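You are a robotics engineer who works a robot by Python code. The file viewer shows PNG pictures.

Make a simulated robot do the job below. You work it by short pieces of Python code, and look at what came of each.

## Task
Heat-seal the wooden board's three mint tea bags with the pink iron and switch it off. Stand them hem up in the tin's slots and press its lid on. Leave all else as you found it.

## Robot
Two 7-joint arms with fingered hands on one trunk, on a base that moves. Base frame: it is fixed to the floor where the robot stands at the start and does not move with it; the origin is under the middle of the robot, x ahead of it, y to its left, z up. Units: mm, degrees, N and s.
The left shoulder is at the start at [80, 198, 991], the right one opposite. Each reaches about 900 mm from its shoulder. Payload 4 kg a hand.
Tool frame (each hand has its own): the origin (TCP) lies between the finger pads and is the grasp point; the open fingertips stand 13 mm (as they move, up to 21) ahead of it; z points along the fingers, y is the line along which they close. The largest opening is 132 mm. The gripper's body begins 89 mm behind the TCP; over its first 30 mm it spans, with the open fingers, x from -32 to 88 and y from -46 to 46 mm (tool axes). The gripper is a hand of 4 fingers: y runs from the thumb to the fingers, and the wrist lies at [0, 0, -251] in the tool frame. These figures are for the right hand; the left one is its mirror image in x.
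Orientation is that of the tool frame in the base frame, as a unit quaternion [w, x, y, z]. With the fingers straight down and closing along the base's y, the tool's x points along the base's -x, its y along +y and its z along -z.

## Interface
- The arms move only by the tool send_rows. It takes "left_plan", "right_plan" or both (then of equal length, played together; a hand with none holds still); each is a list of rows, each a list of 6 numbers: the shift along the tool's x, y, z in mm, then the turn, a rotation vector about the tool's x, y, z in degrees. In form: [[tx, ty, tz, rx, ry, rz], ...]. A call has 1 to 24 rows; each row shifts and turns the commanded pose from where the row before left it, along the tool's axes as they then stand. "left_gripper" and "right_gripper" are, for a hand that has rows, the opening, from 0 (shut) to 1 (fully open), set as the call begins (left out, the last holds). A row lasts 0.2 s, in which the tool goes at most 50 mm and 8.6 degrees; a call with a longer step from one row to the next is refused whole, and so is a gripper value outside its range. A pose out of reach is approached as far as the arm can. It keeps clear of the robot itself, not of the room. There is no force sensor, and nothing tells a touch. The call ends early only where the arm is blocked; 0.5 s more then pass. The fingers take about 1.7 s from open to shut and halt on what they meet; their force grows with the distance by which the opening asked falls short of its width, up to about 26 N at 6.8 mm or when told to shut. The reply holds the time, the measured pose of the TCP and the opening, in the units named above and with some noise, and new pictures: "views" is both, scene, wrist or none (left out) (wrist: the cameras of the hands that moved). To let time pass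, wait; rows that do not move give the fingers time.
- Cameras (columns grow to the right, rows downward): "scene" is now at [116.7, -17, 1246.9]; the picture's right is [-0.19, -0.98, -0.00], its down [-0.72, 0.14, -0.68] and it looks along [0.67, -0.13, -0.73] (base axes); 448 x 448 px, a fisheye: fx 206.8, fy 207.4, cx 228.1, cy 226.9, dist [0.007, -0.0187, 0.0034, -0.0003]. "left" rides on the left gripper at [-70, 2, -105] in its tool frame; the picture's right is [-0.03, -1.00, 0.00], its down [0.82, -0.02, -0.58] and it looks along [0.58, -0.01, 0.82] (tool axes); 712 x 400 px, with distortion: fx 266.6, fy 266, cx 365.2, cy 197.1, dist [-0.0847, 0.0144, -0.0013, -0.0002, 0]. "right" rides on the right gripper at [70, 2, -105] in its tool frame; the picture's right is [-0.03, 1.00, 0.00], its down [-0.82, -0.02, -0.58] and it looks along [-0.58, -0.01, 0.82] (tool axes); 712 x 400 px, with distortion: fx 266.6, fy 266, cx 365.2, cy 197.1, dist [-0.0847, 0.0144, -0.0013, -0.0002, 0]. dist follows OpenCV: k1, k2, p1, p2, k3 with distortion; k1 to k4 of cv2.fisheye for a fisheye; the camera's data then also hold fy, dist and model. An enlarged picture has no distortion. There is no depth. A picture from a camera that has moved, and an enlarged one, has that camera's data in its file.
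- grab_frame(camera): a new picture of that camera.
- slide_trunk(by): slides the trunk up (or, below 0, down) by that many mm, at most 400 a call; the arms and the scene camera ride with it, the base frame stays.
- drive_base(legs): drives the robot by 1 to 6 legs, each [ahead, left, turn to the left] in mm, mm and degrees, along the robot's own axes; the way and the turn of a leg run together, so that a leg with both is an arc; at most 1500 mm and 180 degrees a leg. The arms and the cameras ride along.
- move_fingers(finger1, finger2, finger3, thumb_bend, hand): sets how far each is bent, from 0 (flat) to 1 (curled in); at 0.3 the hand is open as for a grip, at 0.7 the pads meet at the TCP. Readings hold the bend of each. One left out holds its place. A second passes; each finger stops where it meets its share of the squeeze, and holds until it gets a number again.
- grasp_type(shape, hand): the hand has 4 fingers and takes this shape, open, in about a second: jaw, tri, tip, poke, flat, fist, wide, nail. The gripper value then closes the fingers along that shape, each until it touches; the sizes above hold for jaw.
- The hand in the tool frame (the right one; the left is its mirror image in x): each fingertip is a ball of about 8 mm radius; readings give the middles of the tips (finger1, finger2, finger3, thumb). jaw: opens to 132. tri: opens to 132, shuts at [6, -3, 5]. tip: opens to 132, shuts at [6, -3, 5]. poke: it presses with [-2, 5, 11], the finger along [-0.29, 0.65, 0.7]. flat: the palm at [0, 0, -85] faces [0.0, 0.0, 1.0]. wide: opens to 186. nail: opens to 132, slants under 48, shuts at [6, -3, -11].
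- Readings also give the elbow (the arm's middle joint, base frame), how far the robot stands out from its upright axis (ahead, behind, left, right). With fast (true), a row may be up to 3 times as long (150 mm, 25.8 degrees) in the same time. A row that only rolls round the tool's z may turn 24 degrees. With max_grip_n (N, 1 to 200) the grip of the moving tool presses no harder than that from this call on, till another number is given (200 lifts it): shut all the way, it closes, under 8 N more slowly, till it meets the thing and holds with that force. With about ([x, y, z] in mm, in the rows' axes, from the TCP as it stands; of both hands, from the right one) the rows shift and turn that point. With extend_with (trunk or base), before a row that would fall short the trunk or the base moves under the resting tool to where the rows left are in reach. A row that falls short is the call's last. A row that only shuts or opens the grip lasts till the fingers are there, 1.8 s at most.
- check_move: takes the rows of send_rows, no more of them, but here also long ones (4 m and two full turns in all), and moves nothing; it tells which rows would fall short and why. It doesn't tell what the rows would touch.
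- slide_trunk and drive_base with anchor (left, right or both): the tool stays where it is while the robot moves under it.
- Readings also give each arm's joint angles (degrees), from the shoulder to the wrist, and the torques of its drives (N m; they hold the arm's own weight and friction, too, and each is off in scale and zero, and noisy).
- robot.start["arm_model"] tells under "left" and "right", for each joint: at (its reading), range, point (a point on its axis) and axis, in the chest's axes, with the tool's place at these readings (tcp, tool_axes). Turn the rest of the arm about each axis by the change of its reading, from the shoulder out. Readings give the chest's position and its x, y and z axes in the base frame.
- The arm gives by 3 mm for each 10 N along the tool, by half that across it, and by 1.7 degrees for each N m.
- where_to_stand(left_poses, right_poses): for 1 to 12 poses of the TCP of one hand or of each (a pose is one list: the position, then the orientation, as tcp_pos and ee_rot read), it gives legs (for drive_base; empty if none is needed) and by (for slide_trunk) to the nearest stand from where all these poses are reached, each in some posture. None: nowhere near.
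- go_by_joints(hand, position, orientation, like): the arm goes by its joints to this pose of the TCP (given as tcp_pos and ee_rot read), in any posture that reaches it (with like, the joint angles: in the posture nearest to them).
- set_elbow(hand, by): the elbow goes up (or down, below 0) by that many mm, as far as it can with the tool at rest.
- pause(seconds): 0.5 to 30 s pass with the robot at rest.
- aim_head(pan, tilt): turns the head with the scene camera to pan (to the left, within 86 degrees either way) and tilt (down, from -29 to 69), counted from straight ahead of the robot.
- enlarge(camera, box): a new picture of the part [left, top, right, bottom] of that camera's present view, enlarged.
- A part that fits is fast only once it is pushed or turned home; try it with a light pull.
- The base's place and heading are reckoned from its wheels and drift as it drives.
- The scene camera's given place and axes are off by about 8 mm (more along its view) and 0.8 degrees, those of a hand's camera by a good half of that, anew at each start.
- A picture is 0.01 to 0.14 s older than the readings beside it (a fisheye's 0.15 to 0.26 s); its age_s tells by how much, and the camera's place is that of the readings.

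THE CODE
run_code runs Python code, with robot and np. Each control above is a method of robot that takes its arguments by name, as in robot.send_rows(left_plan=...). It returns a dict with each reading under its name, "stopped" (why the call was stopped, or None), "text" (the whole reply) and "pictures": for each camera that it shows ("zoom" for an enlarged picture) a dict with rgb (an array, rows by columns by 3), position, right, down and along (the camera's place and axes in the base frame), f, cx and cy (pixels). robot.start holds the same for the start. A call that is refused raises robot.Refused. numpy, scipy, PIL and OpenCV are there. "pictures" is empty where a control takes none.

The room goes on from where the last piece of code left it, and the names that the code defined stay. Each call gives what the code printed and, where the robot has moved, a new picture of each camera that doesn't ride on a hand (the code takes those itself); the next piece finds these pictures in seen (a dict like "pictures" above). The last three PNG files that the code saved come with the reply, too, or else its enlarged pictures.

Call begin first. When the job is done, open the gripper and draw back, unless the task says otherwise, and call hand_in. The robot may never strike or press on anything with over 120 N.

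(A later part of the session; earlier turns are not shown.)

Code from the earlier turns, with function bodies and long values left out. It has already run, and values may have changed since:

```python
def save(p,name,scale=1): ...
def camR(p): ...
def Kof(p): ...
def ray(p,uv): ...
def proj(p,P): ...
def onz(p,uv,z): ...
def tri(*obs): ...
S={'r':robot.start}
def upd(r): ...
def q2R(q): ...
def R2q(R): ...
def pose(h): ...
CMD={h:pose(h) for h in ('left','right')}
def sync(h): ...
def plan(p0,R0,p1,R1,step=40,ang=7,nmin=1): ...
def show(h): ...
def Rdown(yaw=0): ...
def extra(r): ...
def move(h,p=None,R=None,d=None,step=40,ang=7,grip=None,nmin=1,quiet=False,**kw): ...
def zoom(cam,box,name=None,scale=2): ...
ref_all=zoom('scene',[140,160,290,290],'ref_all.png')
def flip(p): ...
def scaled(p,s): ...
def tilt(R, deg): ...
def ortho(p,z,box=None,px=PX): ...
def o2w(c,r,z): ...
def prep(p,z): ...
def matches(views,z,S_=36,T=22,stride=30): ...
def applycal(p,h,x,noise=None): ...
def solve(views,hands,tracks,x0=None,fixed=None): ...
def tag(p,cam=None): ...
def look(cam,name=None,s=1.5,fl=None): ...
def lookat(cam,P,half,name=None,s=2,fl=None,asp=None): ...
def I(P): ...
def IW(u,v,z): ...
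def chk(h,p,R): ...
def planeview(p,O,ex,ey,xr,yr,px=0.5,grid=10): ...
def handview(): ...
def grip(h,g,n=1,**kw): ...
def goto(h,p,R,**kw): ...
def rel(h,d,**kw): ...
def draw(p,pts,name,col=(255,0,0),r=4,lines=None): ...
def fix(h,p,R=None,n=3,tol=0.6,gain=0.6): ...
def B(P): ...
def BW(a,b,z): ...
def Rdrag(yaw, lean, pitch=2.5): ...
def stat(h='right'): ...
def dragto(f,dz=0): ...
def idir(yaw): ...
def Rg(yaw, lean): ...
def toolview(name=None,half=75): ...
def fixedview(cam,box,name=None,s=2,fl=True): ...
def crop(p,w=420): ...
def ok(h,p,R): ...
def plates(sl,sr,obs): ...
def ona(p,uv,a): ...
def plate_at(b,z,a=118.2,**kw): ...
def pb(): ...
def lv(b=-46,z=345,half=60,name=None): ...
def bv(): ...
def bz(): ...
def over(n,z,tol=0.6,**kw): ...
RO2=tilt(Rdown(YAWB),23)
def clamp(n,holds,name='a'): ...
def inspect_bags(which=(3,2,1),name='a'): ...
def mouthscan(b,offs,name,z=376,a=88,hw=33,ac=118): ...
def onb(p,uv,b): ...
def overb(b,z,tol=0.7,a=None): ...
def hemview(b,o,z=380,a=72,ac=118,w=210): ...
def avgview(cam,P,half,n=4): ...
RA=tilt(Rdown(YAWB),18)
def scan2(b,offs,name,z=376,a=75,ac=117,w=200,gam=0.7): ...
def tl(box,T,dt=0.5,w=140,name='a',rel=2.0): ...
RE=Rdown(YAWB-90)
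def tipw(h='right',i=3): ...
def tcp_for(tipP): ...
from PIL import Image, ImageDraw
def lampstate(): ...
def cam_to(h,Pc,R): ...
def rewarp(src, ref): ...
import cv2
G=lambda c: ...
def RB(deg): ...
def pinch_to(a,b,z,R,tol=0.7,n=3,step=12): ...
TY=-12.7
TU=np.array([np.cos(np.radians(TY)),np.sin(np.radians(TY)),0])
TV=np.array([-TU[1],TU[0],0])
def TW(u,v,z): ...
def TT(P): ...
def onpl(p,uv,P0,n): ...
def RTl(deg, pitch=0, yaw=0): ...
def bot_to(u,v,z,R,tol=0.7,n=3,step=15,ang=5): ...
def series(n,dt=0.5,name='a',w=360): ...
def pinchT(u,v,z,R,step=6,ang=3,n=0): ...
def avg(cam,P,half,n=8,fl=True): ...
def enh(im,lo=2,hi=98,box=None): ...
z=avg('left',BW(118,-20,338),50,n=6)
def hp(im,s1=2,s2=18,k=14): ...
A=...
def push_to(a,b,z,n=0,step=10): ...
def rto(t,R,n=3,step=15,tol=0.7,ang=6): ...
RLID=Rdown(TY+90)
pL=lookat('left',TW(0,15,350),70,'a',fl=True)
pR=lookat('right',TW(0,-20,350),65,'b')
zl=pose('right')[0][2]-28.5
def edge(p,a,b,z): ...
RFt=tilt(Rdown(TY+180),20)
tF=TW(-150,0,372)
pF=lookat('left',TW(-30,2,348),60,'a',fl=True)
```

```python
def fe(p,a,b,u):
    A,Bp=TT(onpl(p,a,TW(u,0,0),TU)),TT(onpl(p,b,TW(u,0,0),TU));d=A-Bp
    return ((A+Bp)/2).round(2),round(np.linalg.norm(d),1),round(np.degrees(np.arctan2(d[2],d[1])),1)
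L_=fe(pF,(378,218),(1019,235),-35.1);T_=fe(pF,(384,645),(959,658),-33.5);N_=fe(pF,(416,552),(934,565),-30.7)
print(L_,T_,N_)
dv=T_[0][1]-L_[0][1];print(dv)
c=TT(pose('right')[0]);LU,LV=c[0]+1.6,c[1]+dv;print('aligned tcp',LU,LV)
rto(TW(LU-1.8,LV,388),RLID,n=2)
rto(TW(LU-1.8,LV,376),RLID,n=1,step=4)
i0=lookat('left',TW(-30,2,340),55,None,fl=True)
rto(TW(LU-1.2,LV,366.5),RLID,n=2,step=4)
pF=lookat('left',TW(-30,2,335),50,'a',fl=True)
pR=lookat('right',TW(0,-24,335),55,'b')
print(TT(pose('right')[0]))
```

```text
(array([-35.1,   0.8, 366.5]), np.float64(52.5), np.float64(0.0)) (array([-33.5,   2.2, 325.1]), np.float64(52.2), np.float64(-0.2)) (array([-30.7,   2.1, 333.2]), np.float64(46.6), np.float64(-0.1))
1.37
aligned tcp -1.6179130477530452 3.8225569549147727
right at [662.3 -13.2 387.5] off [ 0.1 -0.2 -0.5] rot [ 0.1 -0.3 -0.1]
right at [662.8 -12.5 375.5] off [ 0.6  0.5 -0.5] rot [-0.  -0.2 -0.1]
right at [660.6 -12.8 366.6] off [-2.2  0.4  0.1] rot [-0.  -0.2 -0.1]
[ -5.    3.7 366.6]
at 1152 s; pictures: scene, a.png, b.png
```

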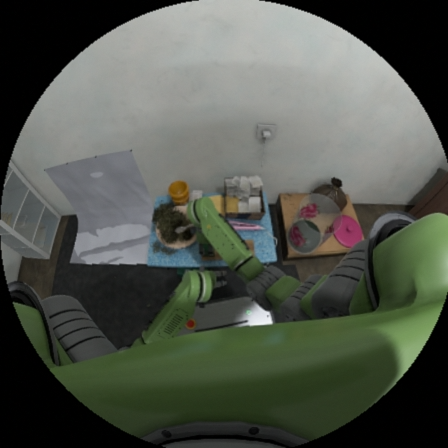

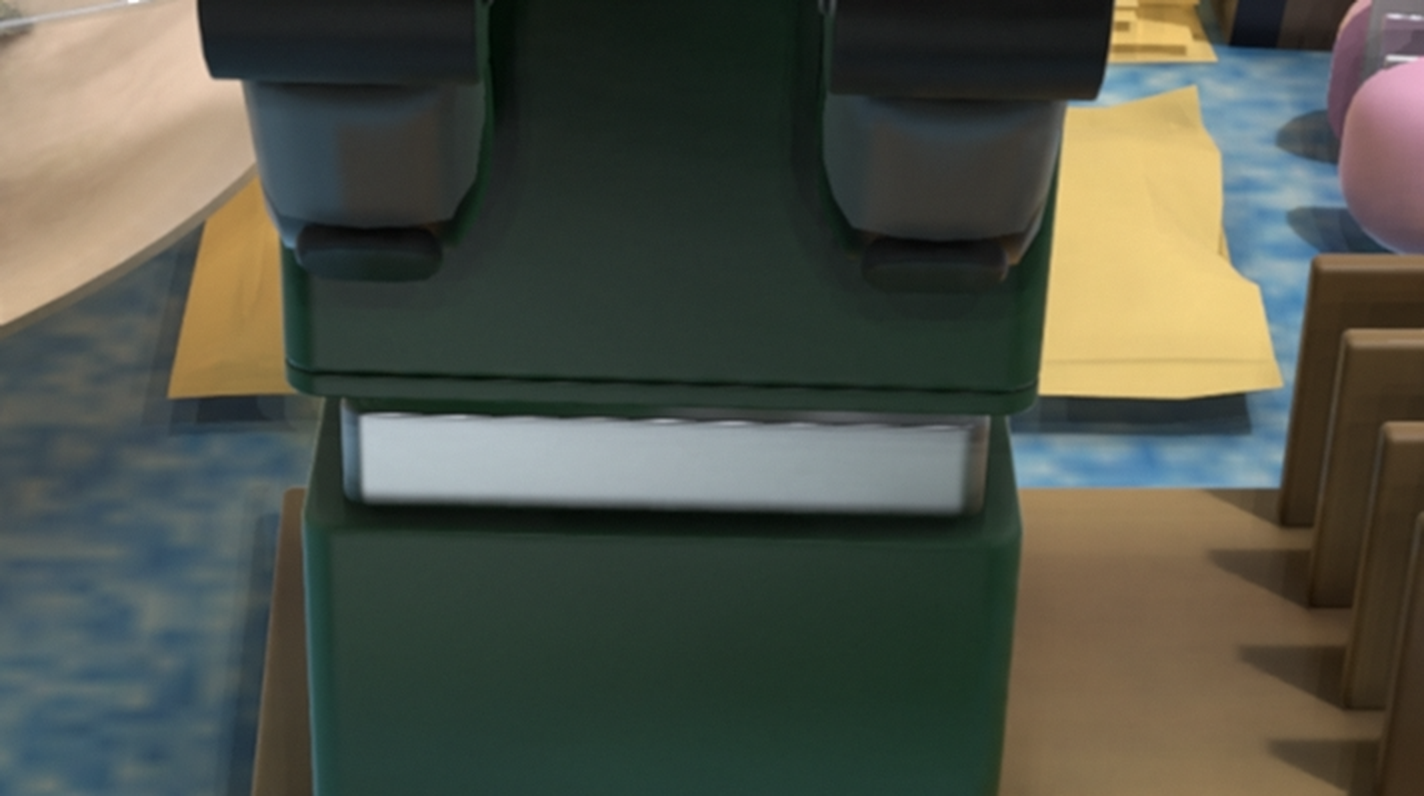

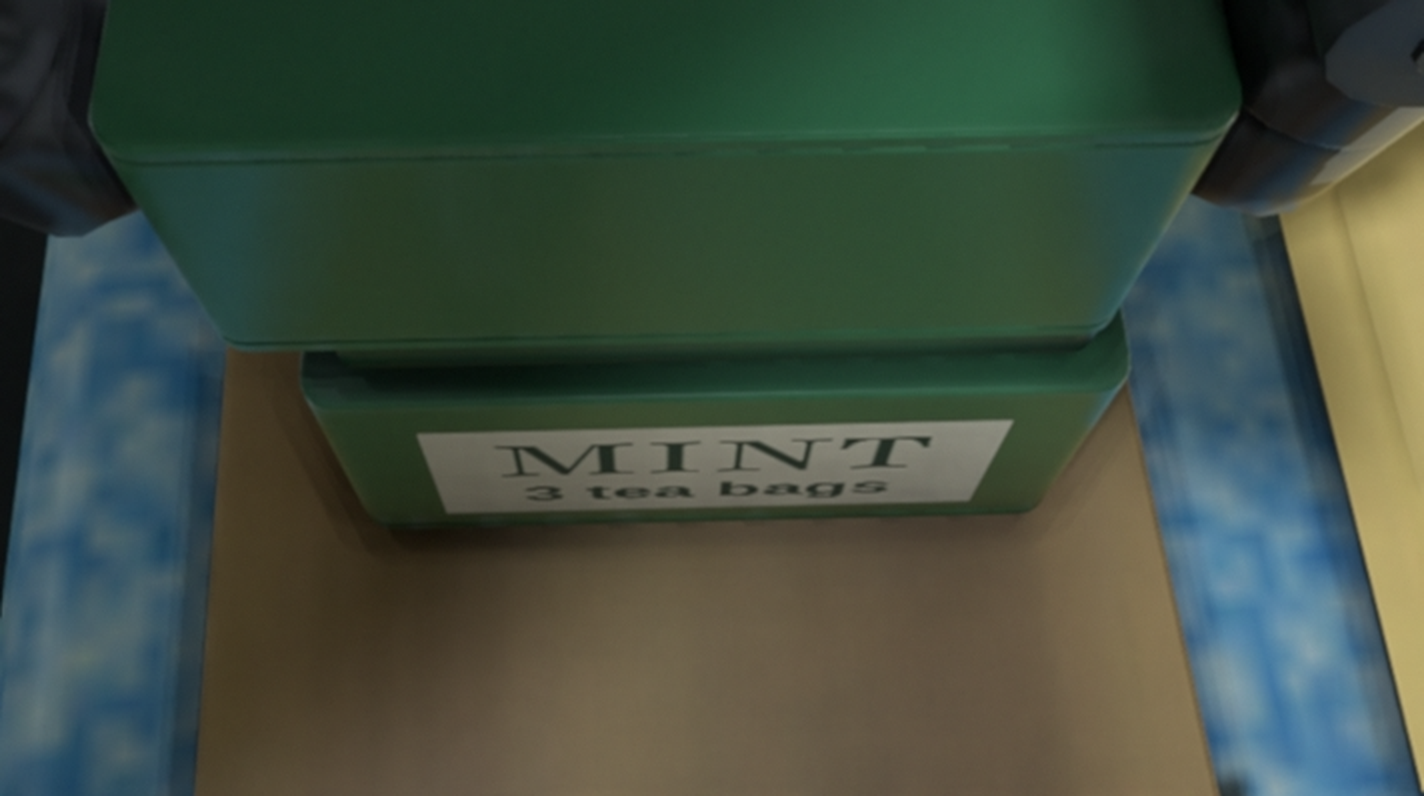

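```python
zl=pose('right')[0][2]-28.3
print('R lid',edge(pR,(216,352),(1104,337),zl),'tin',edge(pR,(298,412),(1131,392),325.3))
print(fe(pF,(286,398),(1038,416),-37),fe(pF,(303,528),(1021,545),-33.5))
rto(TW(LU,LV,364),RLID,n=4,step=3,tol=0.5)
pF=lookat('left',TW(-30,2,335),50,'a',fl=True)
pR=lookat('right',TW(0,-24,335),55,'b')
print(TT(pose('right')[0]))
```

```text
R lid (array([ -3.2, -24.5, 338.3]), np.float64(66.1), np.float64(-0.1)) tin (array([  1.2, -24.9, 325.3]), np.float64(67.0), np.float64(0.2))
(array([-37. ,   2.5, 337.7]), np.float64(52.6), np.float64(-0.1)) (array([-33.5,   2.3, 325.1]), np.float64(52.2), np.float64(-0.2))
right at [663.4 -12.3 364.2] off [-0.6  1.1  0.2] rot [-0.  -0.2 -0.1]
[ -2.4   4.8 364.2]
at 1154 s; pictures: scene, a.png, b.png
```

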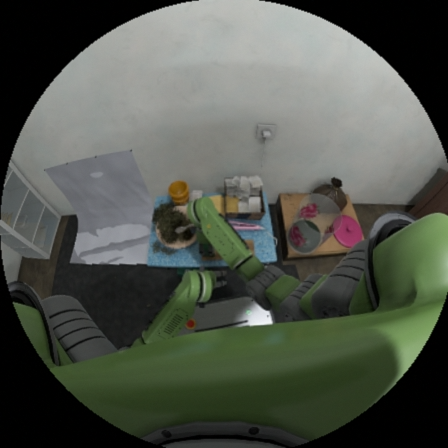

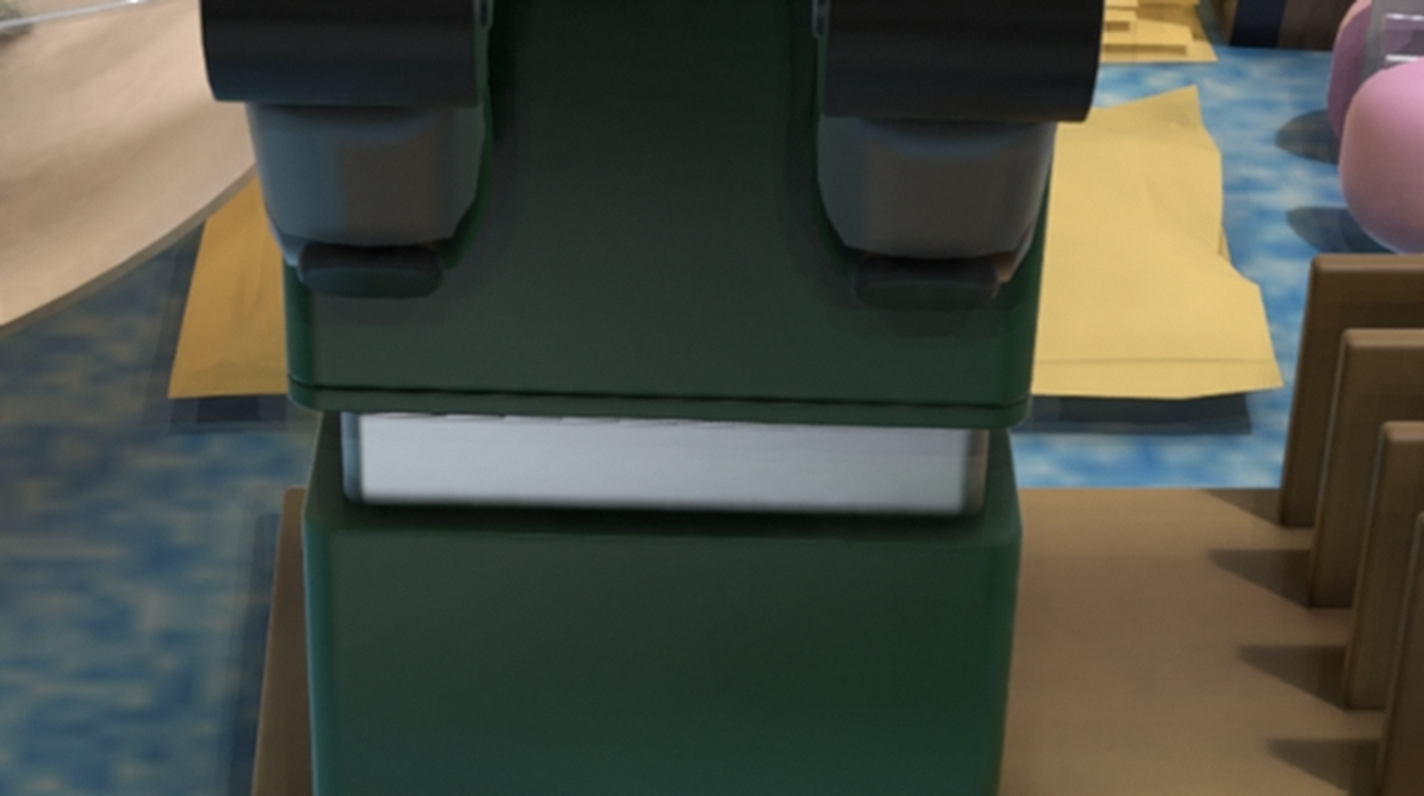

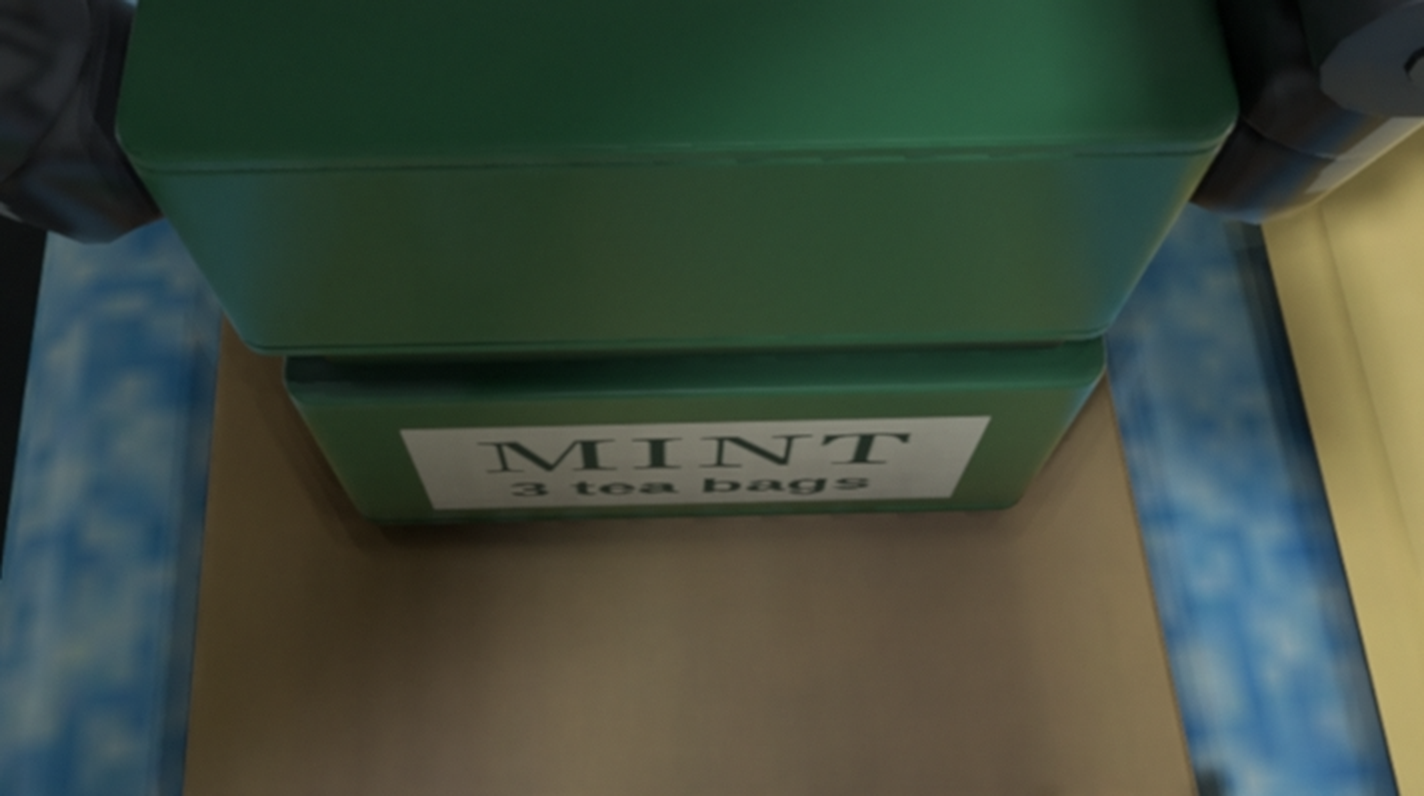

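```python
zl=pose('right')[0][2]-28.3
l_=edge(pR,(238,354),(1110,339),zl);t_=edge(pR,(280,405),(1108,387),325.3);print(l_,t_)
L_=fe(pF,(289,408),(1030,428),-35);T_=fe(pF,(303,528),(1021,545),-33.5);print(L_,T_)
du=t_[0][0]-l_[0][0];dv=T_[0][1]-L_[0][1];print(du,dv)
move('right',d=du*TU+dv*TV+[0,0,-1],quiet=True);print(TT(pose('right')[0]));stat()
i0=lookat('right',TW(0,-24,335),55)
j0=lookat('left',TW(-30,2,335),50,None,fl=True)
Image.fromarray(np.vstack([i0['rgb'][200:560],j0['rgb'][250:620]]).astype(np.uint8)).save('a.png')
```

```text
(array([ -2.4, -23.8, 335.9]), np.float64(66.0), np.float64(-0.2)) (array([ -0.7, -24.3, 325.3]), np.float64(66.8), np.float64(-0.0))
(array([-35. ,   2.7, 335.7]), np.float64(52.4), np.float64(0.1)) (array([-33.5,   2.3, 325.1]), np.float64(52.2), np.float64(-0.2))
1.6406234308503826 -0.3700000000000001
[  1.5   4.  362.1]
pos [667.1 -13.9 362.1] err [ 1.2  1.9 -0.9] tips [[18.1, 39.5, 5.2], [-18.3, 38.8, 5.1], [-18.5, -39.9, 5.4], [19.1, -39.1, 5.5]] tq [0.56, 11.06, 10.06, 6.06, -0.03, -0.01, 0.0] open 61.9
at 1155 s; pictures: scene, a.png
```

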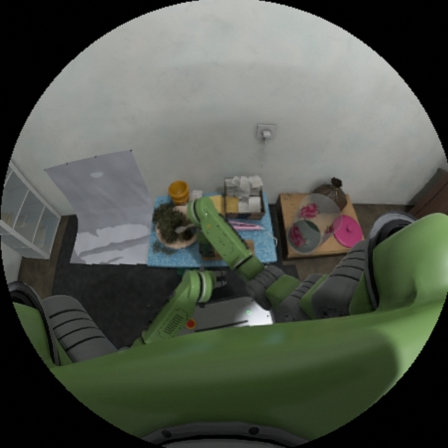

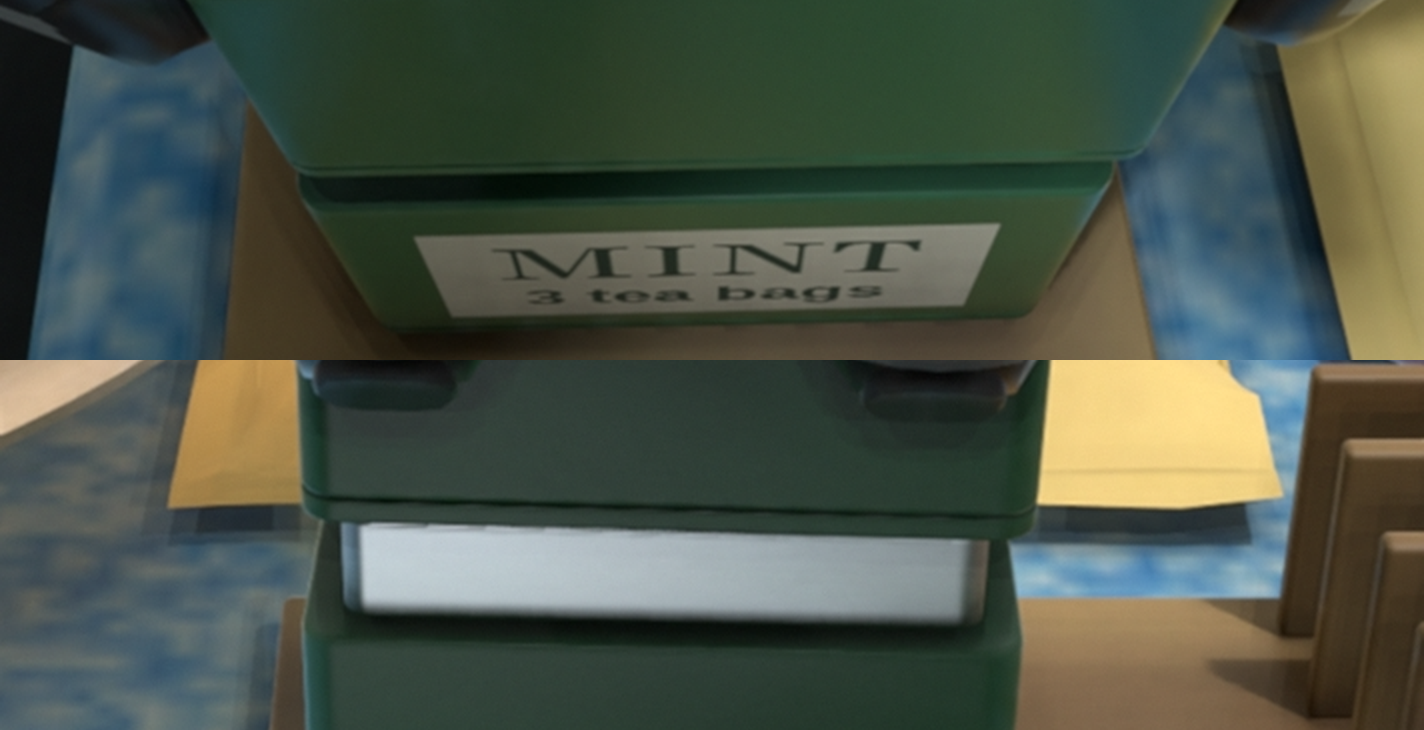

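```python
for i in range(10):
    c=TT(pose('right')[0]);eu,ev=-0.6-c[0],4.2-c[1];print(c)
    if abs(eu)<0.55 and abs(ev)<0.6: break
    move('right',d=np.clip(0.5*eu,-0.6,0.6)*TU+np.clip(0.5*ev,-0.6,0.6)*TV,quiet=True)
stat()
i0=lookat('right',TW(0,-24,335),55)
j0=lookat('left',TW(-30,2,335),50,None,fl=True)
Image.fromarray(np.vstack([i0['rgb'][200:560],j0['rgb'][250:620]]).astype(np.uint8)).save('a.png')
```

```text
[  1.5   4.  362.1]
[  0.8   4.2 362.6]
[ -0.6   3.1 363.4]
[ -0.7   3.1 363.4]
[ -0.5   5.5 363.2]
[ -1.3   3.2 361.7]
[ -0.6   5.3 364.1]
[ -0.5   4.4 363.2]
pos [665.2 -13.1 363.2] err [-0.   2.   0.2] tips [[18.1, 39.5, 5.2], [-18.3, 38.8, 5.1], [-18.5, -39.9, 5.4], [19.1, -39.1, 5.5]] tq [0.45, 10.76, 10.04, 6.55, 0.08, -0.1, -0.01] open 61.9
at 1159 s; pictures: scene, a.png
```

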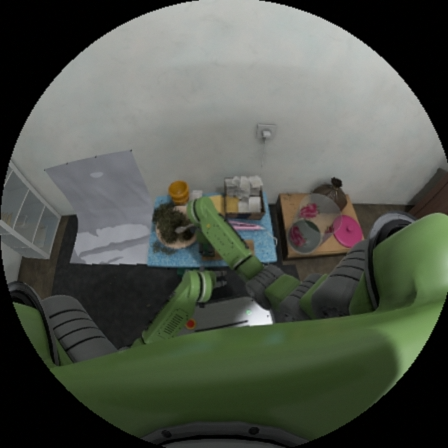

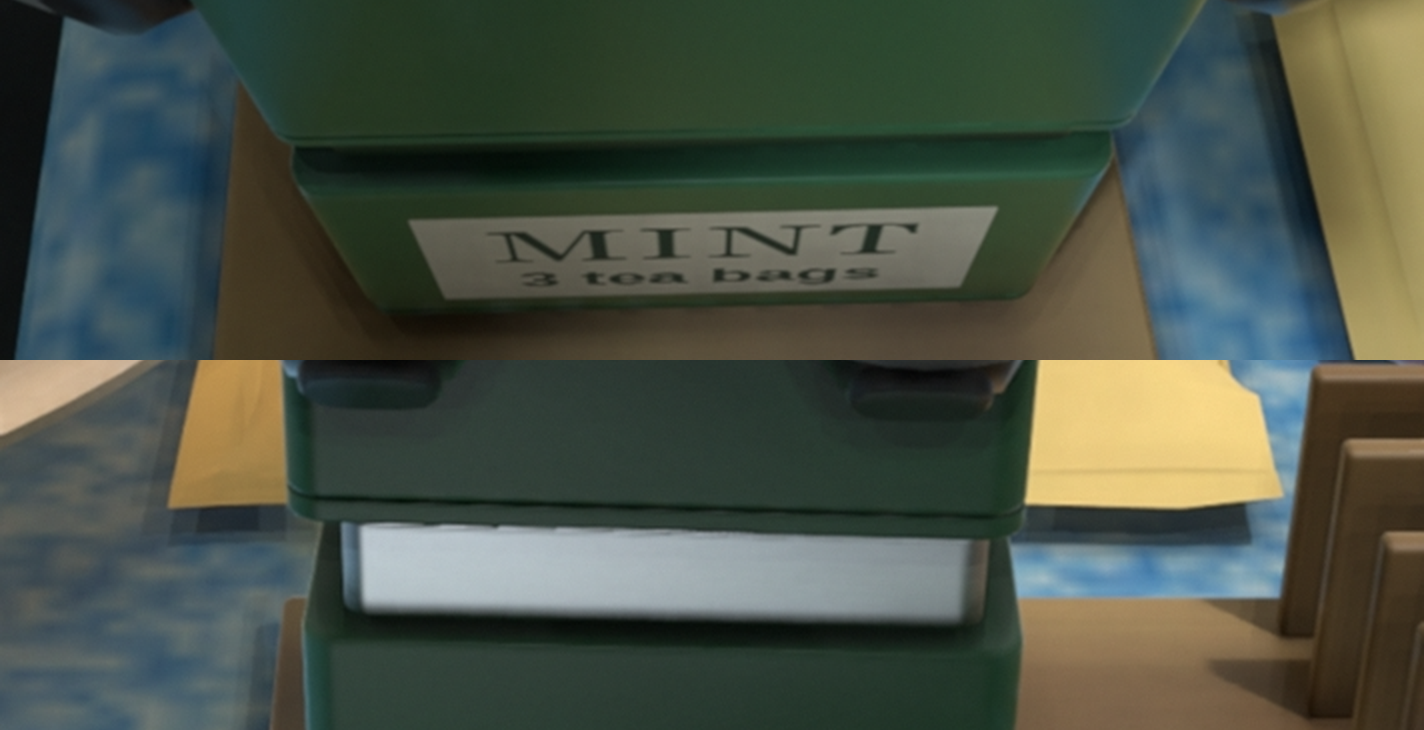

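```python
move('right',d=-0.4*TV+[0,0,-2],quiet=True);print(TT(pose('right')[0]));stat()
for i in range(4):
    move('right',d=[0,0,-2],quiet=True);print(TT(pose('right')[0]));stat()
    if (pose('right')[0]-CMD['right'][0])[2]>2.2: break
i0=lookat('right',TW(0,-24,335),55)
j0=lookat('left',TW(-30,2,335),50,None,fl=True)
Image.fromarray(np.vstack([i0['rgb'][100:600],j0['rgb'][200:700]]).astype(np.uint8)).save('a.png')
```

```text
[ -0.7   2.5 360.8]
pos [664.6 -14.9 360.8] err [-0.5  0.6 -0.2] tips [[18.1, 39.5, 5.2], [-18.3, 38.8, 5.1], [-18.5, -39.9, 5.4], [19.1, -39.1, 5.5]] tq [0.26, 10.36, 10.07, 6.51, 0.07, -0.08, 0.0] open 61.9
[ -0.6   4.  358.7]
pos [665.  -13.5 358.7] err [-0.1  2.  -0.3] tips [[18.1, 39.5, 5.2], [-18.3, 38.8, 5.1], [-18.5, -39.9, 5.4], [19.1, -39.1, 5.5]] tq [0.03, 11.43, 9.92, 5.87, 0.06, -0.09, 0.0] open 61.9
[ -0.7   3.6 356.4]
pos [664.8 -13.8 356.4] err [-0.3  1.7 -0.6] tips [[18.1, 39.5, 5.2], [-18.3, 38.8, 5.1], [-18.5, -39.9, 5.4], [19.1, -39.1, 5.5]] tq [0.39, 11.14, 9.7, 5.8, 0.06, -0.1, 0.03] open 61.9
[  0.7   4.2 353.3]
pos [666.3 -13.6 353.3] err [ 1.2  1.9 -1.7] tips [[18.1, 39.5, 5.2], [-18.3, 38.8, 5.1], [-18.5, -39.9, 5.4], [19.1, -39.1, 5.5]] tq [0.02, 10.93, 9.97, 6.18, 0.01, 0.01, 0.03] open 61.9
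[ -0.3   4.9 352.5]
pos [665.5 -12.7 352.5] err [ 0.4  2.8 -0.5] tips [[18.1, 39.5, 5.2], [-18.3, 38.8, 5.1], [-18.2, -39.4, 4.4], [19.1, -39.1, 5.5]] tq [0.64, 10.63, 9.24, 5.15, -0.07, -0.14, -0.07] open 62.1
at 1162 s; pictures: scene, a.png
```

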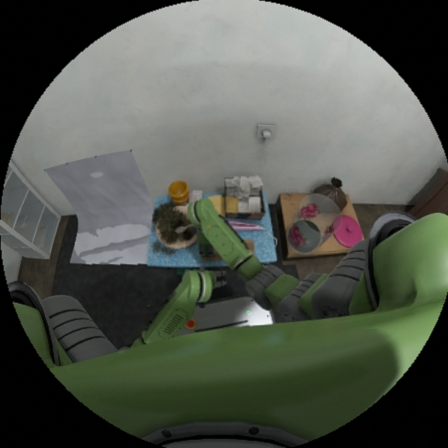

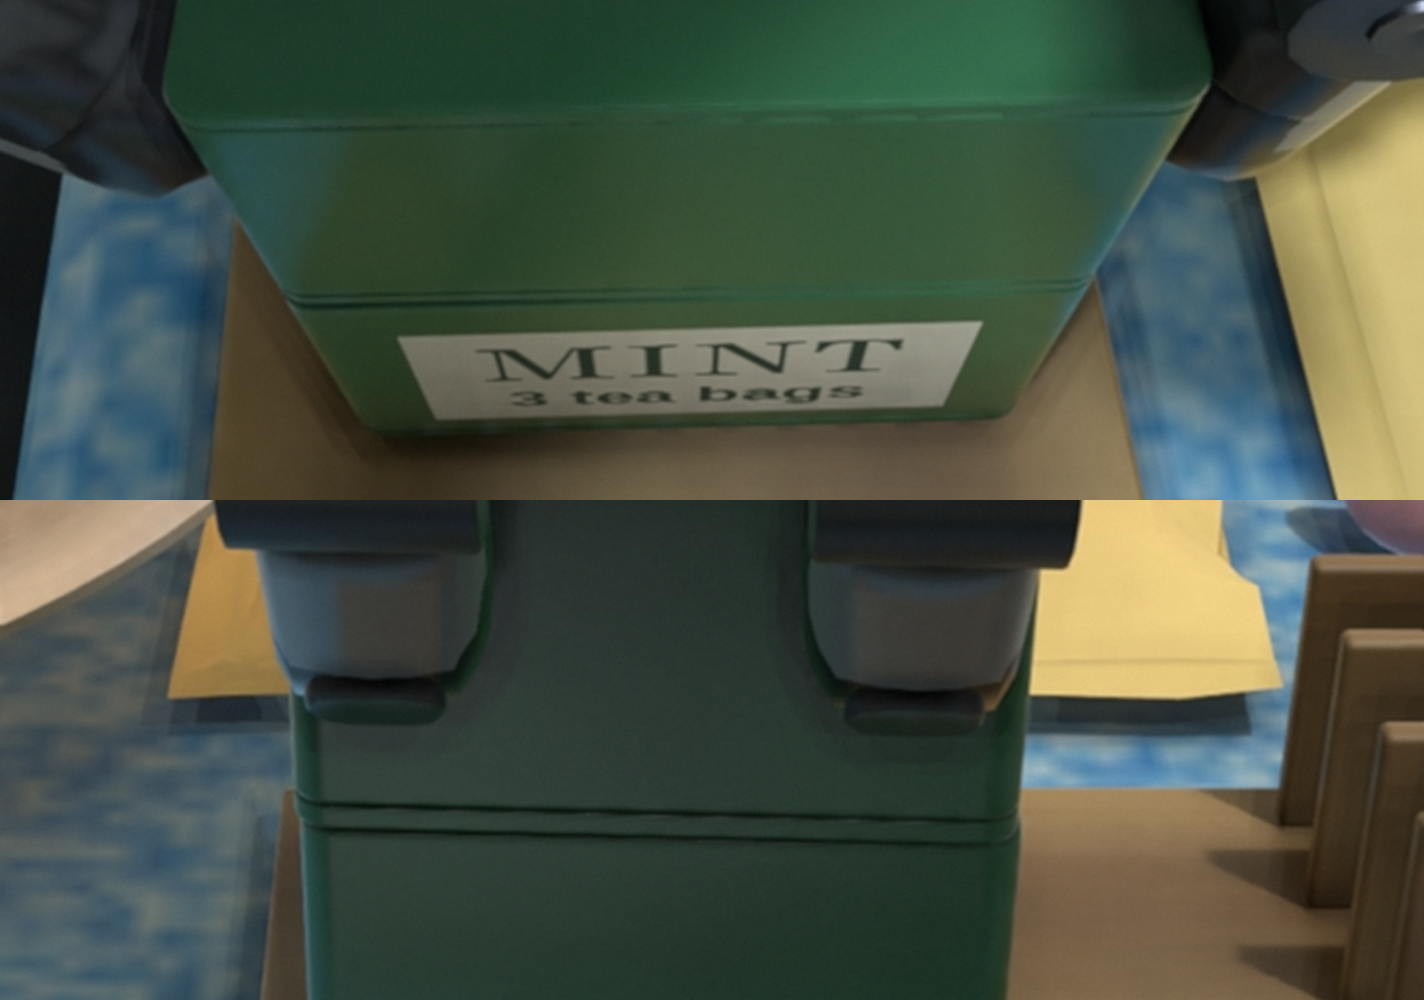

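```python
r=grip('right',80/132,n=3,max_grip_n=200)
rto(TW(-0.5,3,392),RLID,n=0,step=15)
r=grip('right',40/132,n=2);r=grip('right',16/132,n=3)
rto(TW(0,2.5,380),RLID,n=2,step=6);stat()
tq0=np.array(S['r']['right_joint torques']) if 'right_joint torques' in S['r'] else None
for i in range(7):
    move('right',d=[0,0,-2],quiet=True);print(TT(pose('right')[0]));stat()
    if (pose('right')[0]-CMD['right'][0])[2]>5.5: break
upd(robot.pause(seconds=1.0))
j0=lookat('left',TW(-30,2,345),60,'a',fl=True)
```

```text
open 78.2 bend [0.46, 0.46, 0.46, 0.47] [[17.7, 46.9, 5.0], [-18.5, 46.9, 5.0], [-18.1, -47.2, 4.9], [19.0, -47.6, 3.9]] []
open 40.1 bend [0.58, 0.58, 0.58, 0.58] [[18.6, 28.4, 5.2], [-18.0, 27.5, 6.0], [-18.2, -27.7, 5.4], [19.1, -28.0, 5.0]] []
open 16.4 bend [0.66, 0.66, 0.66, 0.65] [[17.8, 14.9, 4.5], [-18.8, 15.3, 5.3], [-18.0, -15.7, 5.2], [19.0, -15.9, 5.2]] []
right at [666.1 -14.  380.1] off [0.9 1.1 0.1] rot [-0.  -0.2 -0.1]
pos [666.1 -14.  380.1] err [0.7 2.6 0.1] tips [[17.8, 14.9, 4.5], [-18.8, 15.3, 5.3], [-18.3, -15.7, 4.8], [19.0, -15.9, 5.2]] tq [0.45, 10.95, 9.92, 6.14, 0.04, -0.05, 0.0] open 16.7
[ -1.5   2.6 377.6]
pos [663.8 -14.6 377.6] err [-1.6  2.  -0.4] tips [[17.8, 14.9, 4.5], [-18.8, 15.3, 5.3], [-18.3, -15.7, 4.8], [19.0, -15.9, 5.2]] tq [-0.26, 10.38, 10.12, 6.35, -0.01, -0.08, 0.04] open 16.7
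[  1.2   3.  376.5]
pos [666.5 -14.8 376.5] err [1.1 1.8 0.5] tips [[17.8, 14.9, 4.5], [-18.8, 15.3, 5.3], [-18.3, -15.7, 4.8], [19.0, -15.9, 5.2]] tq [0.25, 9.98, 9.67, 5.89, -0.08, -0.06, 0.01] open 16.7
[  0.2   3.5 375.4]
pos [665.7 -14.1 375.4] err [0.3 2.5 1.4] tips [[17.8, 16.6, 5.4], [-17.8, 16.0, 4.8], [-18.3, -15.7, 4.8], [19.0, -15.9, 5.2]] tq [-0.15, 10.34, 9.17, 5.26, 0.14, -0.08, 0.0] open 16.9
[ -0.1   3.7 375.4]
pos [665.4 -13.9 375.4] err [-0.   2.7  3.4] tips [[17.8, 16.6, 5.4], [-17.8, 16.0, 4.8], [-18.3, -15.7, 4.8], [19.0, -15.9, 5.2]] tq [-0.18, 9.49, 9.07, 5.2, 0.13, -0.05, -0.01] open 17.2
[  0.4   4.1 375.3]
pos [666.  -13.6 375.3] err [0.6 3.  5.3] tips [[17.8, 16.6, 5.4], [-17.8, 16.0, 4.8], [-18.3, -15.7, 4.8], [19.0, -15.9, 5.2]] tq [-0.61, 8.12, 7.4, 3.87, 0.27, -0.24, 0.06] open 17.4
[  1.1   3.  376. ]
pos [666.4 -14.8 376. ] err [1.  1.8 8. ] tips [[17.8, 16.6, 5.4], [-17.8, 16.0, 4.8], [-18.3, -15.7, 4.8], [19.0, -15.9, 5.2]] tq [0.08, 6.33, 5.98, 2.94, 0.03, -0.23, -0.07] open 16.3
at 1176 s; pictures: scene, a.png
```

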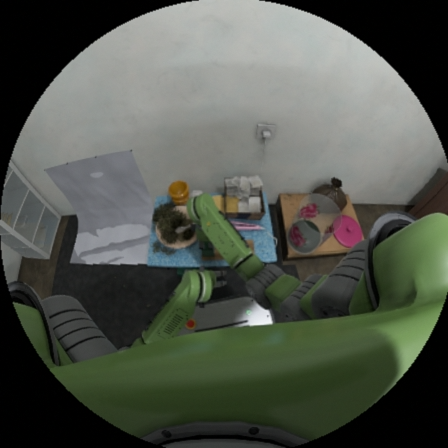

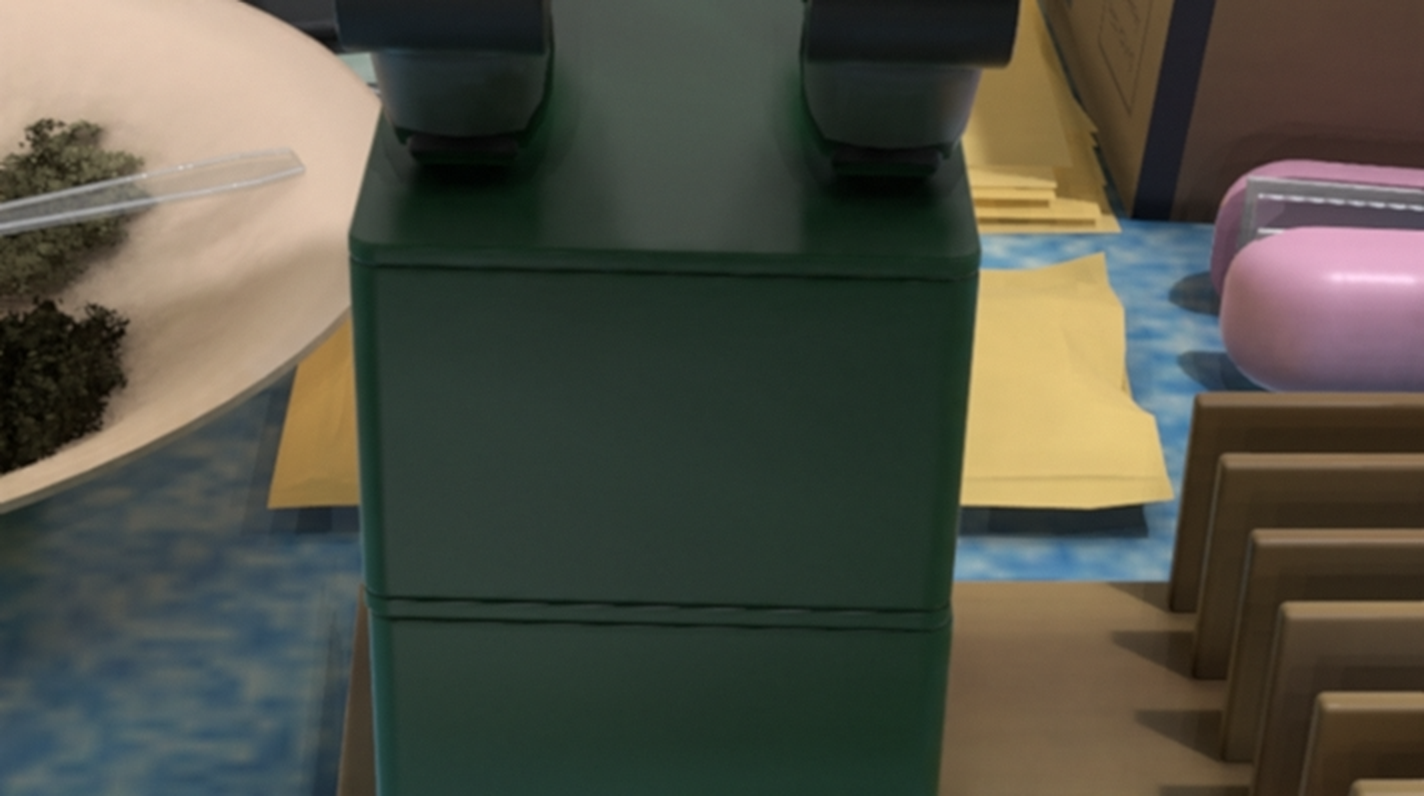

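```python
for i in range(5):
    move('right',d=[0,0,-2],quiet=True);stat()
    tq=S['r'][[k for k in S['r'] if 'right' in k and 'torq' in k][0]]
    if (10.9-tq[1])/0.37>30: break
upd(robot.pause(seconds=1.0))
j0=lookat('left',TW(-30,2,345),60,'a',fl=True)
move('right',TW(0,2.5,395)+[0,-2,0],RLID,quiet=True,step=5);stat()
```

```text
pos [666.3 -14.5 376.1] err [ 0.9  2.1 10.1] tips [[17.8, 16.6, 5.4], [-17.8, 16.0, 4.8], [-18.3, -15.7, 4.8], [18.1, -15.7, 5.3]] tq [-0.02, 5.36, 4.65, 1.81, 0.09, -0.63, -0.07] open 16.7
pos [666.3 -14.4 376. ] err [ 0.9  2.2 12. ] tips [[17.8, 16.6, 5.4], [-17.8, 16.0, 4.8], [-18.3, -15.7, 4.8], [19.2, -15.6, 5.9]] tq [-1.08, 3.96, 3.03, 0.65, 0.47, -0.44, -0.04] open 17.0
pos [666.4 -14.3 375.9] err [ 1.   2.3 13.9] tips [[17.8, 16.6, 5.4], [-17.8, 16.0, 4.8], [-18.3, -15.7, 4.8], [19.2, -15.6, 5.9]] tq [-1.41, 3.44, 1.51, -0.86, 0.9, -0.71, 0.05] open 17.2
pos [666.9 -14.1 375.7] err [ 1.5  2.5 15.7] tips [[17.8, 16.6, 5.4], [-17.8, 16.0, 4.8], [-18.3, -15.7, 4.8], [17.7, -15.3, 4.9]] tq [-1.81, 2.15, 0.83, -1.72, 0.92, -0.66, -0.07] open 17.8
pos [667.5 -13.9 376.2] err [ 2.1  2.7 18.2] tips [[18.4, 17.0, 5.3], [-17.8, 16.0, 4.8], [-17.8, -15.0, 6.0], [17.4, -14.9, 5.0]] tq [-1.74, 0.49, -0.52, -2.61, 1.16, -0.85, 0.02] open 16.2
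pos [664.8 -15.4 395.8] err [-0.4  1.7  0.8] tips [[17.8, 15.5, 5.7], [-18.5, 17.4, 5.4], [-17.8, -16.2, 4.7], [18.5, -15.9, 5.9]] tq [0.26, 10.89, 10.39, 5.93, -0.06, 0.05, 0.0] open 16.5
at 1182 s; pictures: scene, a.png
```

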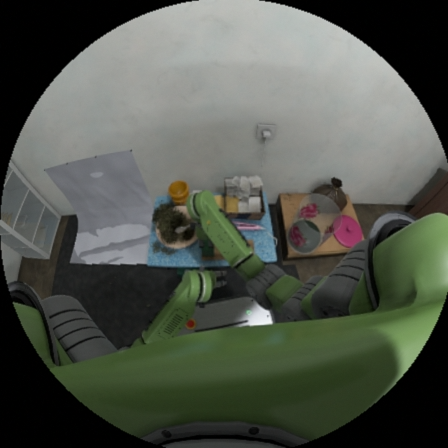

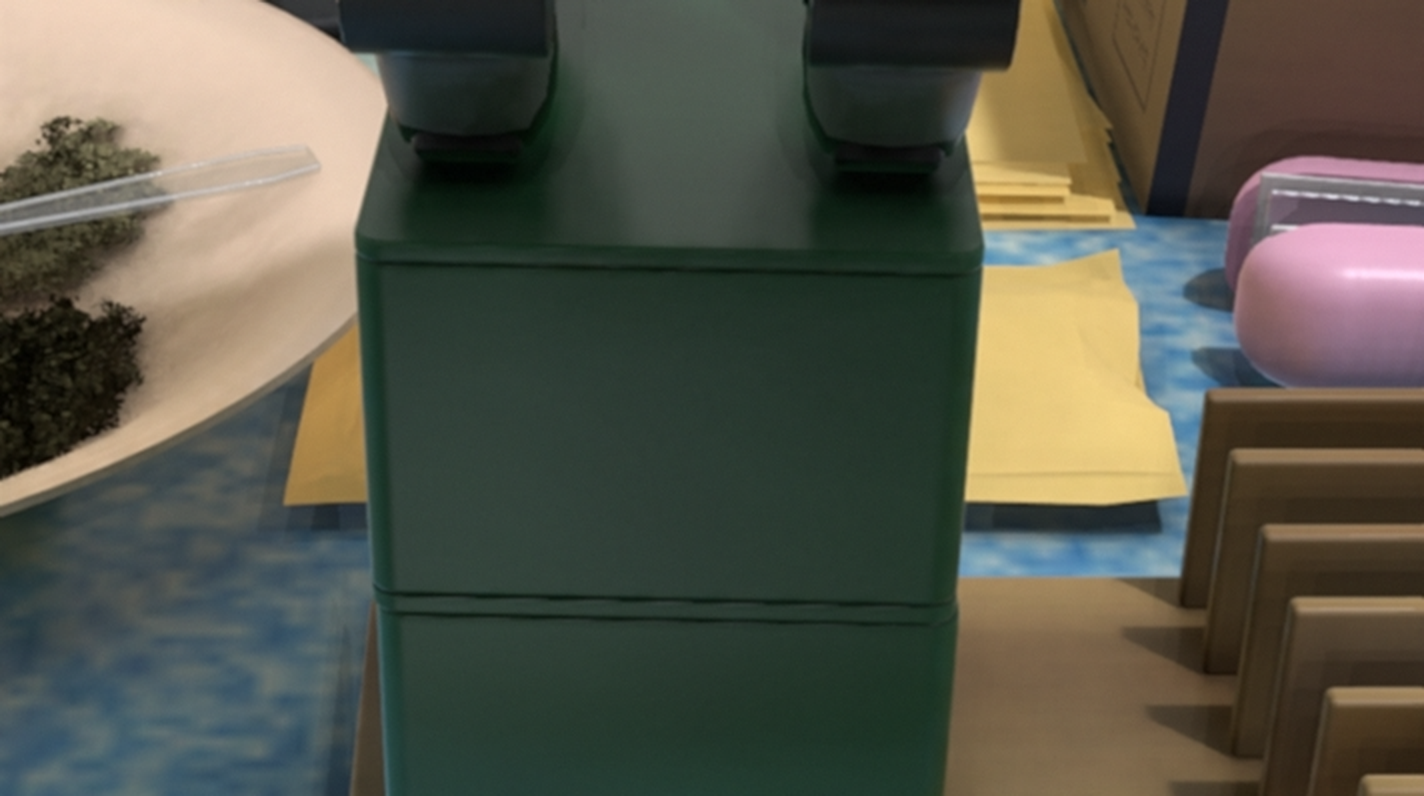

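```python
r=grip('right',82/132,n=3,max_grip_n=200)
rto(TW(-0.5,3.5,378),RLID,n=2,step=10)
rto(TW(-0.5,3.5,355),RLID,n=2,step=8)
r=grip('right',0.0,n=2,max_grip_n=4);upd(robot.pause(seconds=0.8));stat()
pic=robot.grab_frame(camera='left')['pictures']['left'];uv=proj(pic,TW(-33,2,312));box=[int(uv[0]-80),int(uv[1]-45),int(uv[0]+80),int(uv[1]+45)]
f=lambda: crop(fixedview('left',box),700)
j0=f();z0=pose('right')[0][2];c0=CMD['right'][0].copy()
move('right',d=[0,0,6],step=1.5,quiet=True);stat();print(pose('right')[0][2]-z0)
j1=f()
Image.fromarray(np.hstack([j0,j1])).save('a.png')
```

```text
open 80.6 bend [0.45, 0.45, 0.45, 0.46] [[18.1, 48.1, 4.8], [-18.1, 49.1, 5.4], [-18.1, -48.4, 5.5], [17.8, -49.3, 4.7]] []
right at [664.6 -13.9 377.7] off [-0.4  0.1 -0.3] rot [-0.1 -0.2 -0.1]
right at [664.  -12.9 355.5] off [-1.   1.1  0.5] rot [-0.1 -0.2 -0.1]
open 64.1 bend [0.51, 0.51, 0.5, 0.5] [[17.1, 40.2, 5.1], [-17.6, 40.6, 5.6], [-17.9, -39.5, 5.1], [17.7, -39.6, 4.2]] []
pos [664.2 -12.8 355.9] err [-1.6  1.6  0. ] tips [[17.1, 40.2, 5.1], [-17.6, 40.6, 5.6], [-17.9, -39.5, 5.1], [17.7, -39.6, 4.2]] tq [0.15, 11.06, 10.27, 6.35, -0.01, 0.03, 0.02] open 64.1
pos [665.7 -11.9 360.5] err [-0.1  2.5 -1.4] tips [[17.1, 40.2, 5.1], [-17.6, 40.6, 5.6], [-17.9, -39.5, 5.1], [17.7, -39.6, 4.2]] tq [0.44, 11.05, 10.39, 6.16, -0.11, 0.08, -0.05] open 64.1
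4.600000000000023
at 1190 s; pictures: scene, a.png
```

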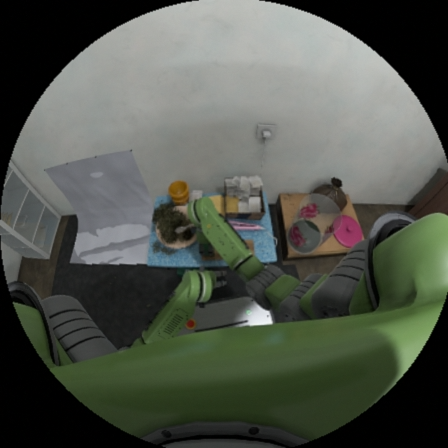

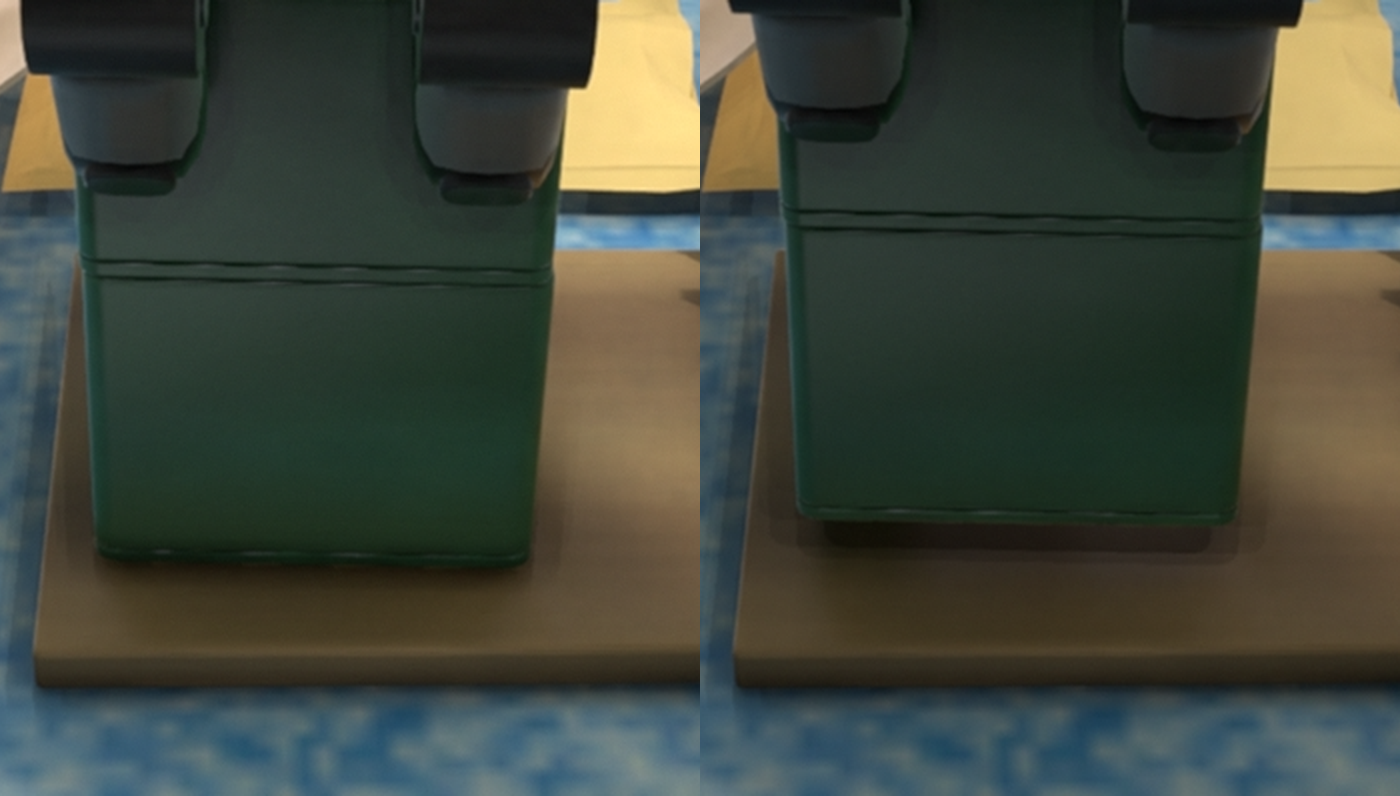

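```python
move('right',c0+[0,0,-1.0],CMD['right'][1],step=1.5,quiet=True);stat()
r=grip('right',84/132,n=3,max_grip_n=200)
move('right',d=[0,0,45],step=12,quiet=True)
move('right',d=[0,0,60],quiet=True,grip=1.0)
pF=lookat('left',TW(-10,0,320),85,'b',fl=True)
move('left',TW(-150,100,450),tilt(Rdown(TY+135),15),quiet=True)
move('left',[590,260,520],Rdown(60),quiet=True)
move('right',BW(40,-20,470),Rdown(30),quiet=True)
move('right',BW(40,-20,470),RE,quiet=True)
pR=lookat('right',BW(60,50,300),150,'c')
move('right',[590,-300,530],Rdown(0),quiet=True)
upd(robot.pause(seconds=1))
z=robot.enlarge(camera='scene',box=[150,165,300,290])['pictures']['zoom']
print(ref_all['rgb'].shape,z['rgb'].shape)
A=rewarp(ref_all,z)
Image.fromarray(np.hstack([cv2.resize(A,None,fx=2,fy=2,interpolation=cv2.INTER_CUBIC),cv2.resize(np.ascontiguousarray(z['rgb']),None,fx=2,fy=2,interpolation=cv2.INTER_CUBIC)])).save('a.png')
print(ref_all['position'],z['position'])
```

```text
pos [665.9 -13.8 356. ] err [0.1 0.6 1.1] tips [[17.1, 40.2, 5.1], [-17.6, 40.6, 5.6], [-17.9, -39.5, 5.1], [17.7, -39.6, 4.2]] tq [0.59, 11.11, 9.79, 5.54, 0.11, -0.14, 0.0] open 64.2
open 81.8 bend [0.45, 0.45, 0.45, 0.46] [[18.0, 50.2, 5.3], [-18.1, 50.0, 4.6], [-18.1, -50.7, 6.7], [17.8, -50.3, 4.5]] []
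STOPPED: stopped in row 5 (left hand): the arm was blocked (arm near the robot's body); the commanded pose is now the measured one
["left joints allow a turn about the tool's z of: [140.0, -220.0]", "stopped in row 5 (left hand): the arm was blocked (arm near the robot's body); the commanded pose is now the measured one"]
left t 1198.4 pos [556.6 159.4 468.4] err [0. 0. 0.] rot err [0. 0. 0.] open 132.0
Traceback (most recent call last):
  File "code240", line 8, in <module>
    move('left',[590,260,520],Rdown(60),quiet=True)
    ~~~~^^^^^^^^^^^^^^^^^^^^^^^^^^^^^^^^^^^^^^^^^^^
  File "code5", line 20, in move
    print(ex); sync(h); show(h); raise RuntimeError('move fell short')
                                 ^^^^^^^^^^^^^^^^^^^^^^^^^^^^^^^^^^^^^
RuntimeError: move fell short
at 1198 s; pictures: scene, b.png
```

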